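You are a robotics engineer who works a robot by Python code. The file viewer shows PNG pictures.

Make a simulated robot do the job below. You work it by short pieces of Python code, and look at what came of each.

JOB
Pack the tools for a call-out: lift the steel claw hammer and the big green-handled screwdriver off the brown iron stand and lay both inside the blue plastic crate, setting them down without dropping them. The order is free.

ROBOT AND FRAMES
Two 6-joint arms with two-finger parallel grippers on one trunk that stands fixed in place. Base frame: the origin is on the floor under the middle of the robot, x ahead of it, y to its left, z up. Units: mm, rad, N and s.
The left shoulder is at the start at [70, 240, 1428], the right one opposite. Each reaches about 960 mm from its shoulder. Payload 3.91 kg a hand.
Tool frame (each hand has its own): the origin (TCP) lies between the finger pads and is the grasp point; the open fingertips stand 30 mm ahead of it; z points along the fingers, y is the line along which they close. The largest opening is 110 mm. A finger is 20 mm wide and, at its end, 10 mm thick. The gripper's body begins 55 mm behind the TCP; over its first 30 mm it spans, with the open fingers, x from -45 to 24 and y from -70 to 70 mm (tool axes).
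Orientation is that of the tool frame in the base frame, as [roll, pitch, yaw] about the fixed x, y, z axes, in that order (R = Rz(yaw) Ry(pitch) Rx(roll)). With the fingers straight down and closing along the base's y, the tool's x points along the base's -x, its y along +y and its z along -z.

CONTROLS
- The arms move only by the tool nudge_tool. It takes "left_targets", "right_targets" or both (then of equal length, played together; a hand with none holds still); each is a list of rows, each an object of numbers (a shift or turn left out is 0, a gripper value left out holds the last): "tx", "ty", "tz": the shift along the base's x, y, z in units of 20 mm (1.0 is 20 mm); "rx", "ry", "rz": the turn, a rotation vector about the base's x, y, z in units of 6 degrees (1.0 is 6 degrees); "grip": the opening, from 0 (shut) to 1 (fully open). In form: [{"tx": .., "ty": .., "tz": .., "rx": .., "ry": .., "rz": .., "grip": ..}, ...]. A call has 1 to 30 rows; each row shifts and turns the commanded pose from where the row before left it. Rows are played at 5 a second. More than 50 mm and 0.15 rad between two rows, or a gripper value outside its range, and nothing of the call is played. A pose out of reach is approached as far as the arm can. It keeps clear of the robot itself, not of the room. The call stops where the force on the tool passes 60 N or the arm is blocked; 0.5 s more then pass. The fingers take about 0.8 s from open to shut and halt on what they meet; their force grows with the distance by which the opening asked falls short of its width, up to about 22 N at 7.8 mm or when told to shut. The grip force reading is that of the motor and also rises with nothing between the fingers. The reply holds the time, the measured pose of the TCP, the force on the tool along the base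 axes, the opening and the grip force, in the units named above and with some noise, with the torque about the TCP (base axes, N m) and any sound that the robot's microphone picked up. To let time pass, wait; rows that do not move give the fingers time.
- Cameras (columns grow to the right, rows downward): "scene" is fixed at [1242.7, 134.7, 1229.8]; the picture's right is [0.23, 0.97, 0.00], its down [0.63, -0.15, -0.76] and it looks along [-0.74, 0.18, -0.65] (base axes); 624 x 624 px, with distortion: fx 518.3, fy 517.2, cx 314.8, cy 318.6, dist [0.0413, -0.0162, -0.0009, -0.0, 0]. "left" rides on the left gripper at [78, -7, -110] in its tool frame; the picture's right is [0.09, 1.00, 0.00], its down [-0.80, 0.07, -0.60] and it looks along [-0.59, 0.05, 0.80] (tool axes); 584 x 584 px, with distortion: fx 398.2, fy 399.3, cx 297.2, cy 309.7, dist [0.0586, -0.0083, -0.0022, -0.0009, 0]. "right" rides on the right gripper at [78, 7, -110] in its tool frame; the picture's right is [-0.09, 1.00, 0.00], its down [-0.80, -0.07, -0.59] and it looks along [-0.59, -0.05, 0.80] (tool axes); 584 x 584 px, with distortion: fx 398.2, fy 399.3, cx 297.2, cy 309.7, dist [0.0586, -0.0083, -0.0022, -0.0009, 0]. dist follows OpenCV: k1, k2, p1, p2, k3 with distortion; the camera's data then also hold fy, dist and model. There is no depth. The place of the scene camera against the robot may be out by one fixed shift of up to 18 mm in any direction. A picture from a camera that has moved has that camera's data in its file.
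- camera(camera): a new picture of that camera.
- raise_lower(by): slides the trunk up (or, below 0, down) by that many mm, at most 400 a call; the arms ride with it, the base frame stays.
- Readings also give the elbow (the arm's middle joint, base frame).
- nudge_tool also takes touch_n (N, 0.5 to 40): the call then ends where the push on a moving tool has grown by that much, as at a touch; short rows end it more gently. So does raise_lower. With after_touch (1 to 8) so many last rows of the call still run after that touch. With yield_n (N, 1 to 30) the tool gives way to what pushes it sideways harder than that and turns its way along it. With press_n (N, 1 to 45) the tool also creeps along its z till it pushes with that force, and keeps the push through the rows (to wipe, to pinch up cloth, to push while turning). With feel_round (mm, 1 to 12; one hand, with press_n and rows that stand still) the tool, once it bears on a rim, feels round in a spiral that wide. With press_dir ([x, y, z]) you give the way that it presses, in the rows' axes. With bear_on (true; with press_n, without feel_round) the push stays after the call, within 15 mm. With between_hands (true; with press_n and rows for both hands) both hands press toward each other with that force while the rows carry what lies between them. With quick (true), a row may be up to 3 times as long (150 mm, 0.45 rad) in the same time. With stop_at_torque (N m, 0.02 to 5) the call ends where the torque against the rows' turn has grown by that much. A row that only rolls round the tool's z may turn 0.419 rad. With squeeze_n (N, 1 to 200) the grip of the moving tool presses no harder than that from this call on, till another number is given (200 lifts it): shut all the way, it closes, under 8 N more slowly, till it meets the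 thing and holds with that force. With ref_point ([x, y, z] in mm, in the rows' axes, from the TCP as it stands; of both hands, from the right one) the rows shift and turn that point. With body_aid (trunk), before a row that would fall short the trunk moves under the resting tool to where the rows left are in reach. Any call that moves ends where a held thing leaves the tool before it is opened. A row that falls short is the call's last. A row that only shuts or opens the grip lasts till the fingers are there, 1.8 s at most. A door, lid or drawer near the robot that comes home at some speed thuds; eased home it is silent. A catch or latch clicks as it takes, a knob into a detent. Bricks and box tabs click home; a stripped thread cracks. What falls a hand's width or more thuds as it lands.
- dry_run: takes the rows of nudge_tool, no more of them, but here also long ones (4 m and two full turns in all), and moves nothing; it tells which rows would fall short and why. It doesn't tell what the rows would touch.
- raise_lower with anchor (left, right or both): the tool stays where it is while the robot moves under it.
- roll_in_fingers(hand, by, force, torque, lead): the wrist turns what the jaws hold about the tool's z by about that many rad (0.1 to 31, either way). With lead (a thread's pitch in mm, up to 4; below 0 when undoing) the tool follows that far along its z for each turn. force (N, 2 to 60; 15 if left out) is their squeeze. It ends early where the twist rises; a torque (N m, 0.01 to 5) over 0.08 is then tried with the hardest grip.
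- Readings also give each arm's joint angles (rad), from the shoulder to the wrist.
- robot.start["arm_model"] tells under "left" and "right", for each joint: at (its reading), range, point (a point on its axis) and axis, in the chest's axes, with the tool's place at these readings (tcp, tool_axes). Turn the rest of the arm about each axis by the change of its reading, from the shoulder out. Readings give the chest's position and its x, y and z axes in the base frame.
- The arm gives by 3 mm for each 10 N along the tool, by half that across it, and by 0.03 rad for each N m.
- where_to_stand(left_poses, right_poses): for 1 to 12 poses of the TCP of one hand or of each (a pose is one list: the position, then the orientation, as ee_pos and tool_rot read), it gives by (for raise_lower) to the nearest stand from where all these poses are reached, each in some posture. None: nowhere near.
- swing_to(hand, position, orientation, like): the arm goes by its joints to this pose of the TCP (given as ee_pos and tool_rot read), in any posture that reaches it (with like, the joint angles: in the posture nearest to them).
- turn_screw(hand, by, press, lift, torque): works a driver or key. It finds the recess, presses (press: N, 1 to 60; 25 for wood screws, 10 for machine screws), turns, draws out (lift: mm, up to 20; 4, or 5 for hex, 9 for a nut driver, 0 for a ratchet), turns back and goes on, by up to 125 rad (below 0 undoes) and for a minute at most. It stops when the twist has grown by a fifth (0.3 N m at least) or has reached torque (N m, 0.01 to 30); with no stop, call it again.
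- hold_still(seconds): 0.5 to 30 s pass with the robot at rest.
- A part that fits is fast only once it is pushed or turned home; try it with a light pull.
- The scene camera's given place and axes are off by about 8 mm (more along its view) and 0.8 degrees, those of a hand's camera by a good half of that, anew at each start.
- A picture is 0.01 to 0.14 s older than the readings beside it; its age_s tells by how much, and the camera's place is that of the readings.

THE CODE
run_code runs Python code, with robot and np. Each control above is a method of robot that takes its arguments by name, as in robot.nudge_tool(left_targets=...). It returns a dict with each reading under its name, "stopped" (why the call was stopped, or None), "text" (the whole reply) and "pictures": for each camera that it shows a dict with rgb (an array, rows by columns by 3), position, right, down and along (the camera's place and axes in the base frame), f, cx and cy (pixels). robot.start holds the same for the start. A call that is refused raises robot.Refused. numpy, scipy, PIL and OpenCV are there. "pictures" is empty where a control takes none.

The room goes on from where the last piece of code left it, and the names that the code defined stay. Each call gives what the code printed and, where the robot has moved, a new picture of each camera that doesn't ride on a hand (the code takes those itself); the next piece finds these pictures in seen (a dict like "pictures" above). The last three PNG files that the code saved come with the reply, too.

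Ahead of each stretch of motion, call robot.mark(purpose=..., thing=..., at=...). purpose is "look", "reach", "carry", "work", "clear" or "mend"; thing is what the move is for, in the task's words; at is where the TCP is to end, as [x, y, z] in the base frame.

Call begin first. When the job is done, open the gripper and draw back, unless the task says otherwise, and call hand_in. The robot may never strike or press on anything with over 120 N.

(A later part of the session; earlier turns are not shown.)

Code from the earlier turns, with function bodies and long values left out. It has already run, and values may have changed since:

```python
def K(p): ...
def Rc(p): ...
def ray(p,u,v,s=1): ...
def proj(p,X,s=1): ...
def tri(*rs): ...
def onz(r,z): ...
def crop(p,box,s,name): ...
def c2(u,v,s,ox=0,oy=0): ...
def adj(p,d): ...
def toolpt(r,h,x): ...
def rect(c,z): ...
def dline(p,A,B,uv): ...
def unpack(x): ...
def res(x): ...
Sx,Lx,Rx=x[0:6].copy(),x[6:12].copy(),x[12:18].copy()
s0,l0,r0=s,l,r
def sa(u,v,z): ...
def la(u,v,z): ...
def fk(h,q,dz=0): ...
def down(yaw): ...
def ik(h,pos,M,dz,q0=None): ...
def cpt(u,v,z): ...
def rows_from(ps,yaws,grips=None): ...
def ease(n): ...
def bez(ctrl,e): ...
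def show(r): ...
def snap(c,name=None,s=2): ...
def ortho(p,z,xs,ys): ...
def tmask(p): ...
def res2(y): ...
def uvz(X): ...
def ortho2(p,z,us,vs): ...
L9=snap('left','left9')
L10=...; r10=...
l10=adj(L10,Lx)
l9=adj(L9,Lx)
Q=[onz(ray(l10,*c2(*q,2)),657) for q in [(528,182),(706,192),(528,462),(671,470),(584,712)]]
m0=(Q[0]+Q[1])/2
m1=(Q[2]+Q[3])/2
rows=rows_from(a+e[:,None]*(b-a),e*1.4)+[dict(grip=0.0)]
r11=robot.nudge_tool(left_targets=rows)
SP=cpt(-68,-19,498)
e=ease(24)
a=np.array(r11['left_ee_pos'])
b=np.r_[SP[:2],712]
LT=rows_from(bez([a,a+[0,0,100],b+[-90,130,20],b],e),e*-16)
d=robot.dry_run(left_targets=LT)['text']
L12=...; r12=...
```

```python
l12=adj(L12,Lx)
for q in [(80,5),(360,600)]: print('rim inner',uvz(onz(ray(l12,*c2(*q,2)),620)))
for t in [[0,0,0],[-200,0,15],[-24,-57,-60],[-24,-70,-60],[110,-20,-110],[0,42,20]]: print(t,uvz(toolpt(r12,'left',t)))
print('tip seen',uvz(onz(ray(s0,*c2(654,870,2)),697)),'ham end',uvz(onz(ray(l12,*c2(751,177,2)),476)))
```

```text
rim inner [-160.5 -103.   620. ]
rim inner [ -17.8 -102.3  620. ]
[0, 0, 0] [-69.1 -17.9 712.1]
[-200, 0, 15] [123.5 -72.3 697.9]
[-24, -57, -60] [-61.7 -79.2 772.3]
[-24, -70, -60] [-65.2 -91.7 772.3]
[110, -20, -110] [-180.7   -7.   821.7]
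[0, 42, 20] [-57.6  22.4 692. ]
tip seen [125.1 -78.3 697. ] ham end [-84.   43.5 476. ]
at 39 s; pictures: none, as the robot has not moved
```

```python
r13=robot.raise_lower(by=-202);print(r13['left_ee_pos'],r13['left_wrist_force'],r13['stopped'])
if r13['stopped'] is None and r13['left_wrist_force'][2]<1:
    r14=robot.nudge_tool(left_targets=[dict(tz=-.2)]+[dict(tz=-.125)]*7,touch_n=2.5);show(r14)
L14=snap('left');S14=snap('scene')
```

```text
[680.2, 142.3, 511.6] [-0.8, -0.4, -0.9] None
time_s: 44.0
left_ee_pos: [679.5, 142.1, 498.5]
left_tool_rot: [-3.14, 0.004, -2.632]
left_wrist_force: [-1.0, -0.3, -1.7]
left_wrist_torque: [0.0, -0.01, 0.0]
left_gripper_width: 33.5
left_grasp_force: 22.6
left_joint angles: [0.623, -0.147, 0.0, 0.827, -0.119, -1.45, 0.609]
left_elbow: [320.3, 178.8, 752.9]
right_ee_pos: [708.2, -151.0, 742.6]
right_tool_rot: [3.139, 0.432, 3.141]
right_wrist_force: [0.2, 0.0, 0.3]
right_wrist_torque: [-0.01, 0.0, 0.01]
right_gripper_width: 110.1
right_grasp_force: 0.1
right_joint angles: [0.586, -0.201, 0.0, 1.534, -0.199, -1.686, 0.009]
right_elbow: [310.6, -158.9, 745.0]
left joints allow a turn about the tool's z of: [3.491, -2.269]
trunk travel left (down, up): [-565.0, 375.0]
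chest position: [3.8, -0.1, 1069.6]
chest axes: [[1.0, 0.0, -0.0036], [0.0, 1.0, -0.0001], [0.0036, 0.0001, 1.0]]
stopped in row 7 (left hand): the force on the tool changed by as much as was asked; the commanded pose now lies on the row's line, as far along as the tool got
at 44 s; pictures: scene, left.png, scene.png
```

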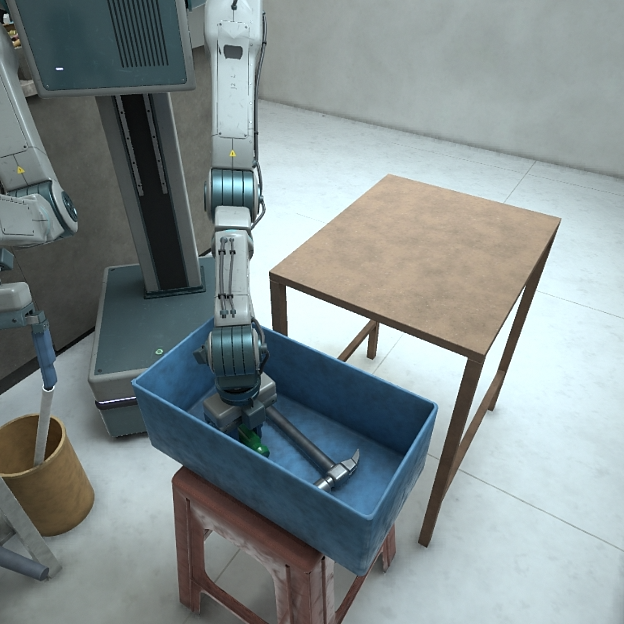

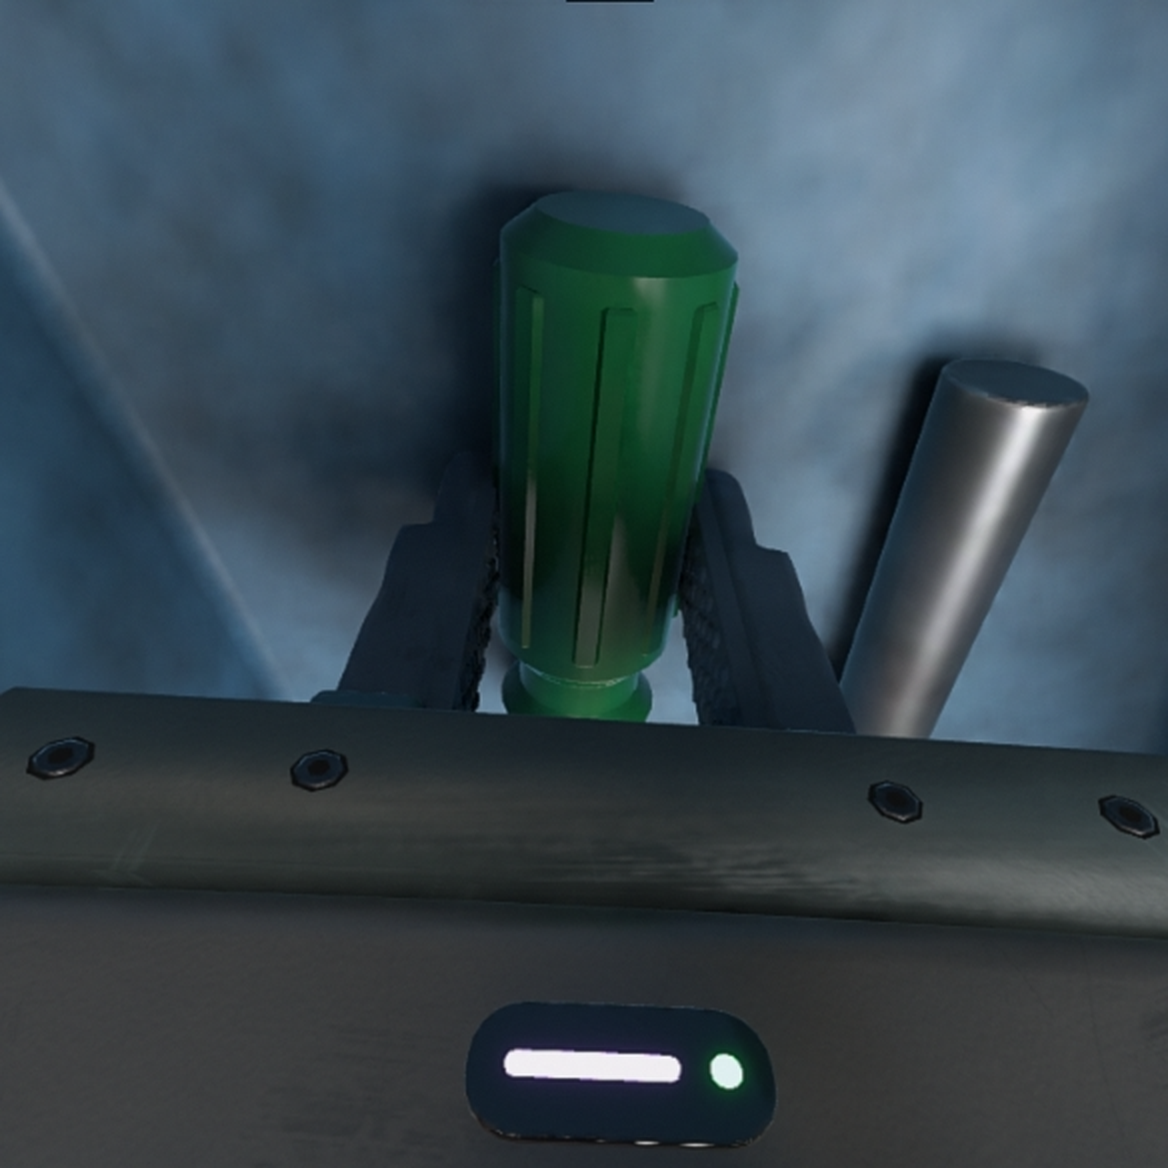

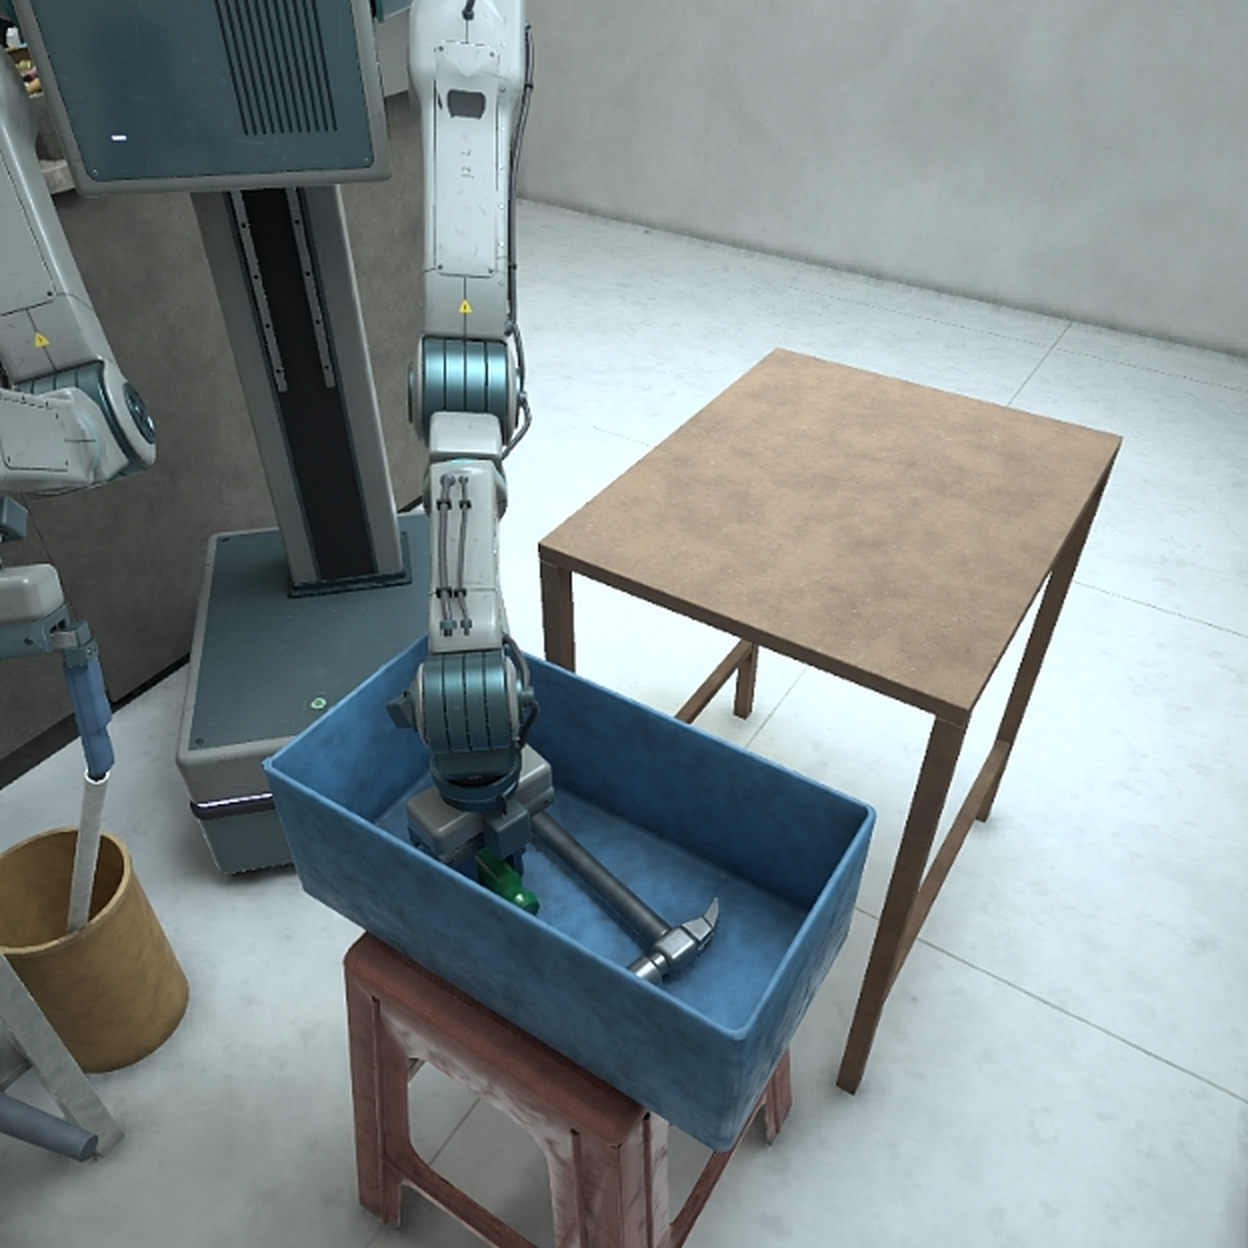

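```python
robot.mark(purpose='clear',thing='big green-handled screwdriver',at=[680,142,788])
r15=robot.nudge_tool(left_targets=[dict(grip=.56)]);print(r15['left_wrist_force'],r15['left_gripper_width'],r15['stopped'],[k for k in r15 if 'sound' in k])
r16=robot.raise_lower(by=290);show(r16)
L16=snap('left');S16=snap('scene')
```

```text
[-0.5, -0.4, -0.4] 61.5 None []
time_s: 48.9
left_ee_pos: [679.0, 142.8, 786.6]
left_tool_rot: [-3.14, 0.002, -2.632]
left_wrist_force: [0.1, 0.4, -0.3]
left_wrist_torque: [0.02, -0.02, 0.02]
left_gripper_width: 61.5
left_grasp_force: 0.1
left_joint angles: [0.623, -0.147, 0.0, 0.826, -0.119, -1.45, 0.609]
left_elbow: [322.8, 179.3, 1039.8]
right_ee_pos: [709.5, -151.2, 1032.5]
right_tool_rot: [3.139, 0.432, 3.141]
right_wrist_force: [0.9, 0.3, 0.0]
right_wrist_torque: [-0.01, 0.0, -0.04]
right_gripper_width: 110.1
right_grasp_force: 0.0
right_joint angles: [0.585, -0.201, 0.0, 1.539, -0.199, -1.688, 0.009]
right_elbow: [308.2, -156.3, 1037.7]
trunk travel left (down, up): [-855.0, 85.0]
chest position: [5.9, 0.9, 1358.5]
chest axes: [[1.0, 0.0, -0.0037], [0.0, 1.0, 0.0], [0.0037, 0.0, 1.0]]
at 49 s; pictures: scene, left.png, scene.png
```

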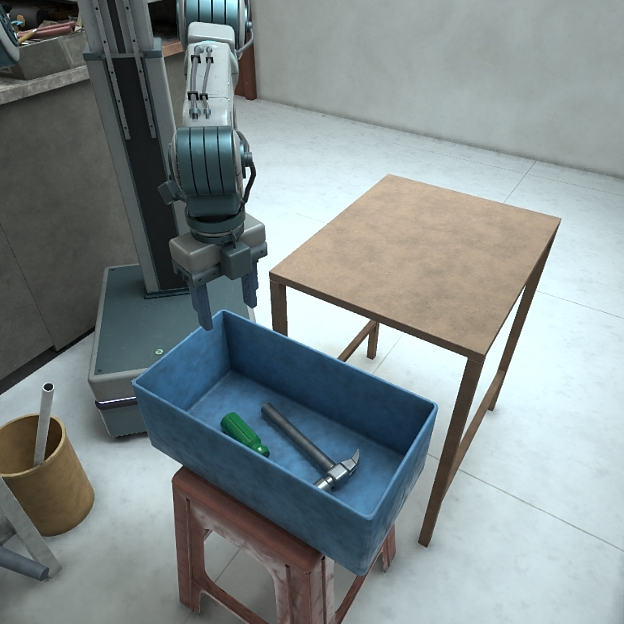

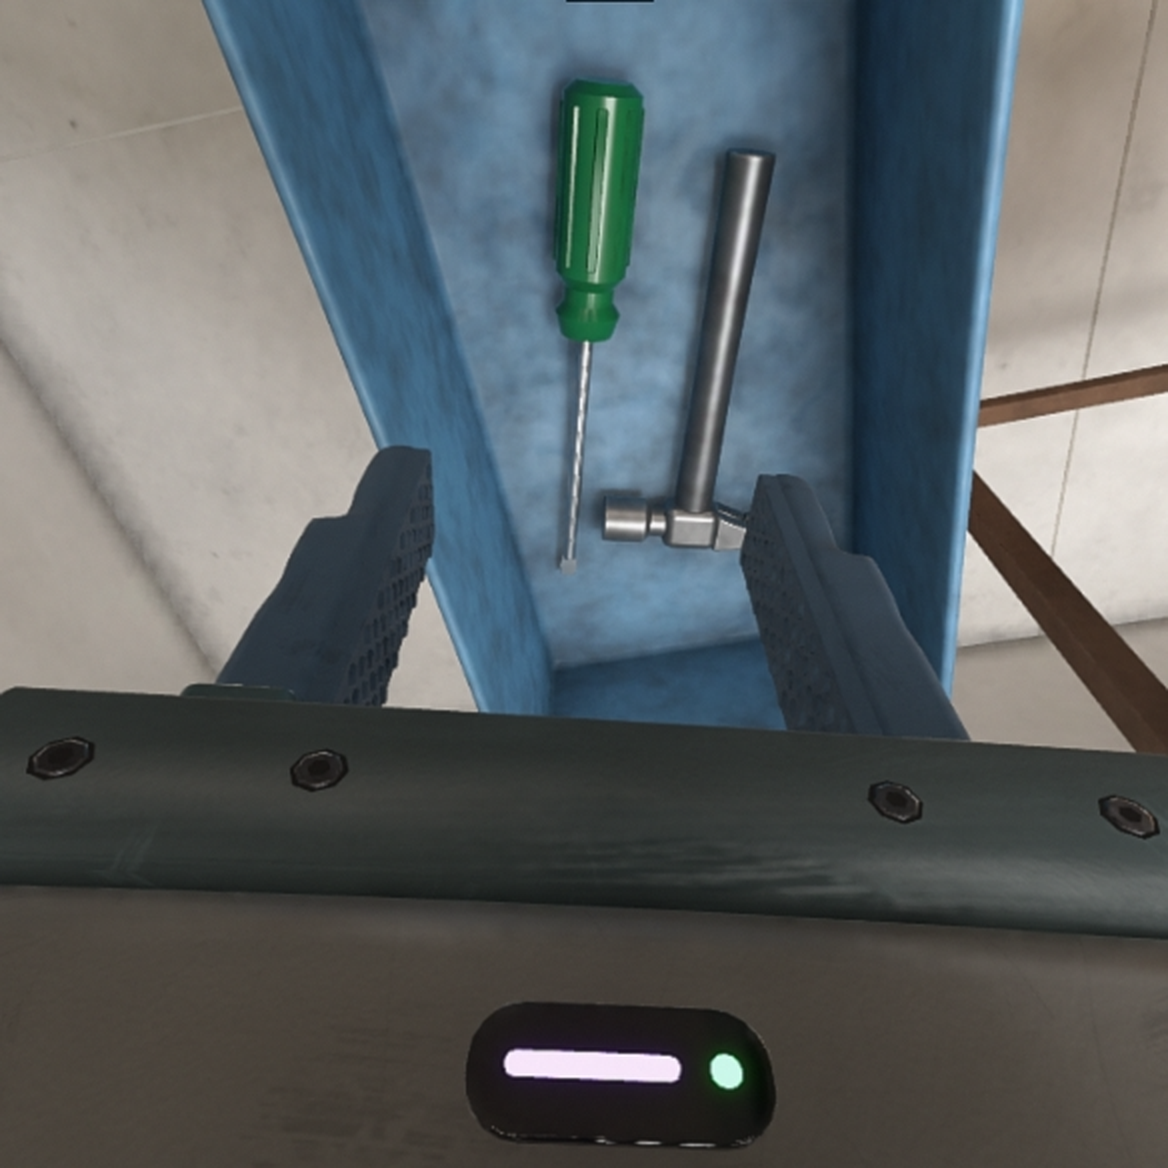

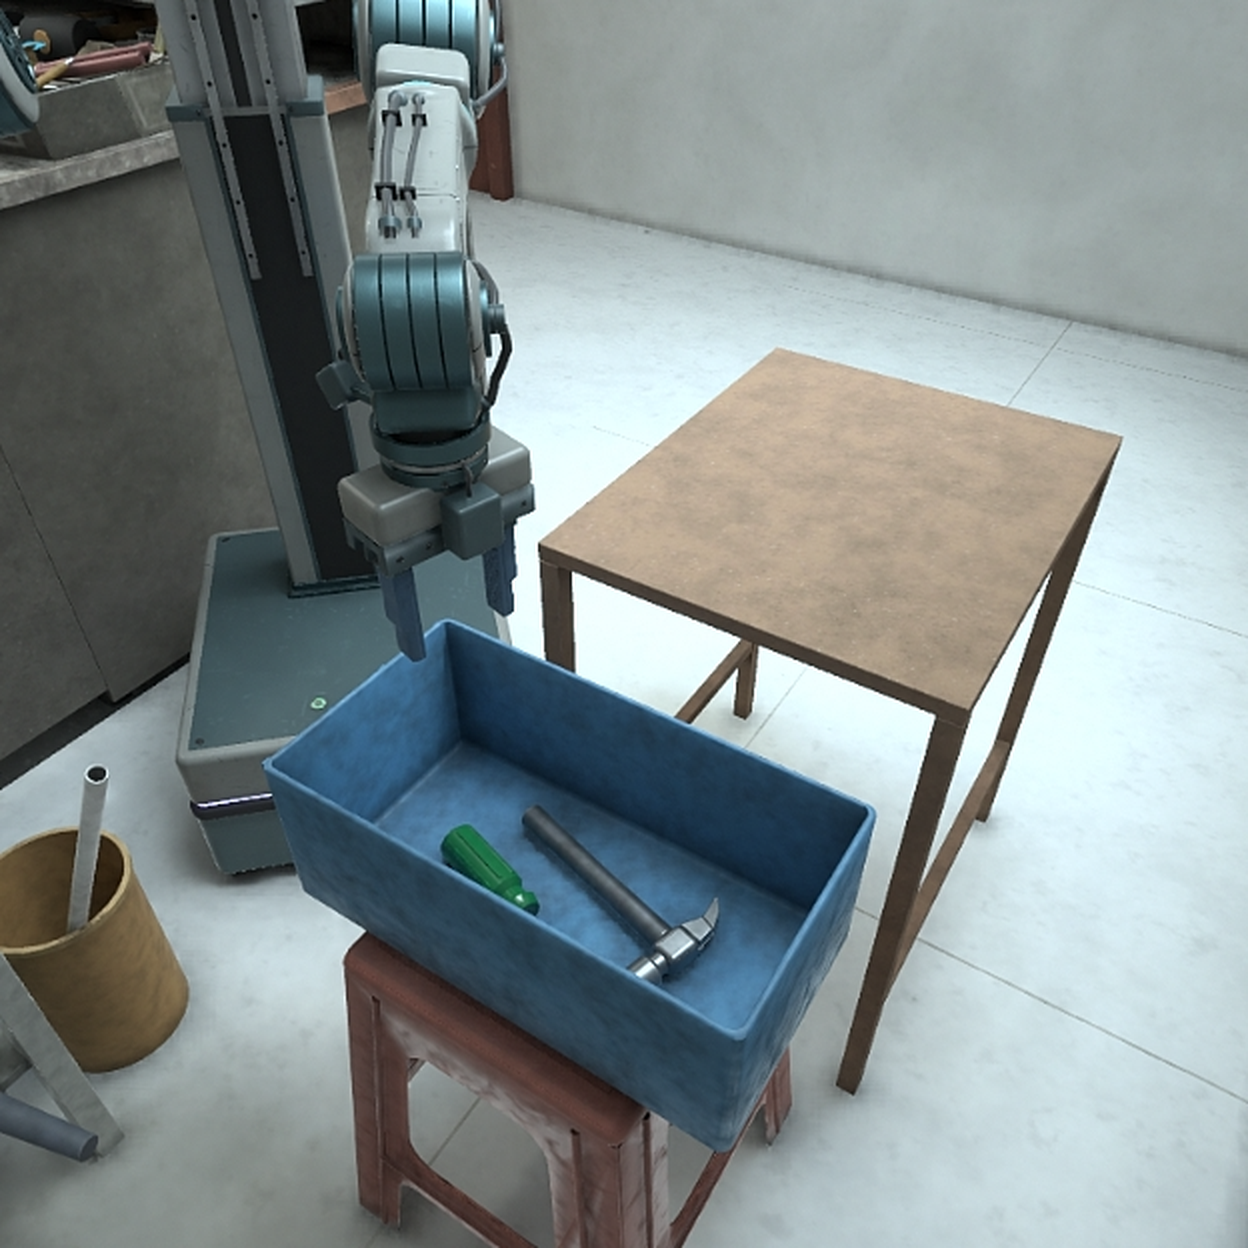

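Request:
hand_in()

```text
Handed in.
```

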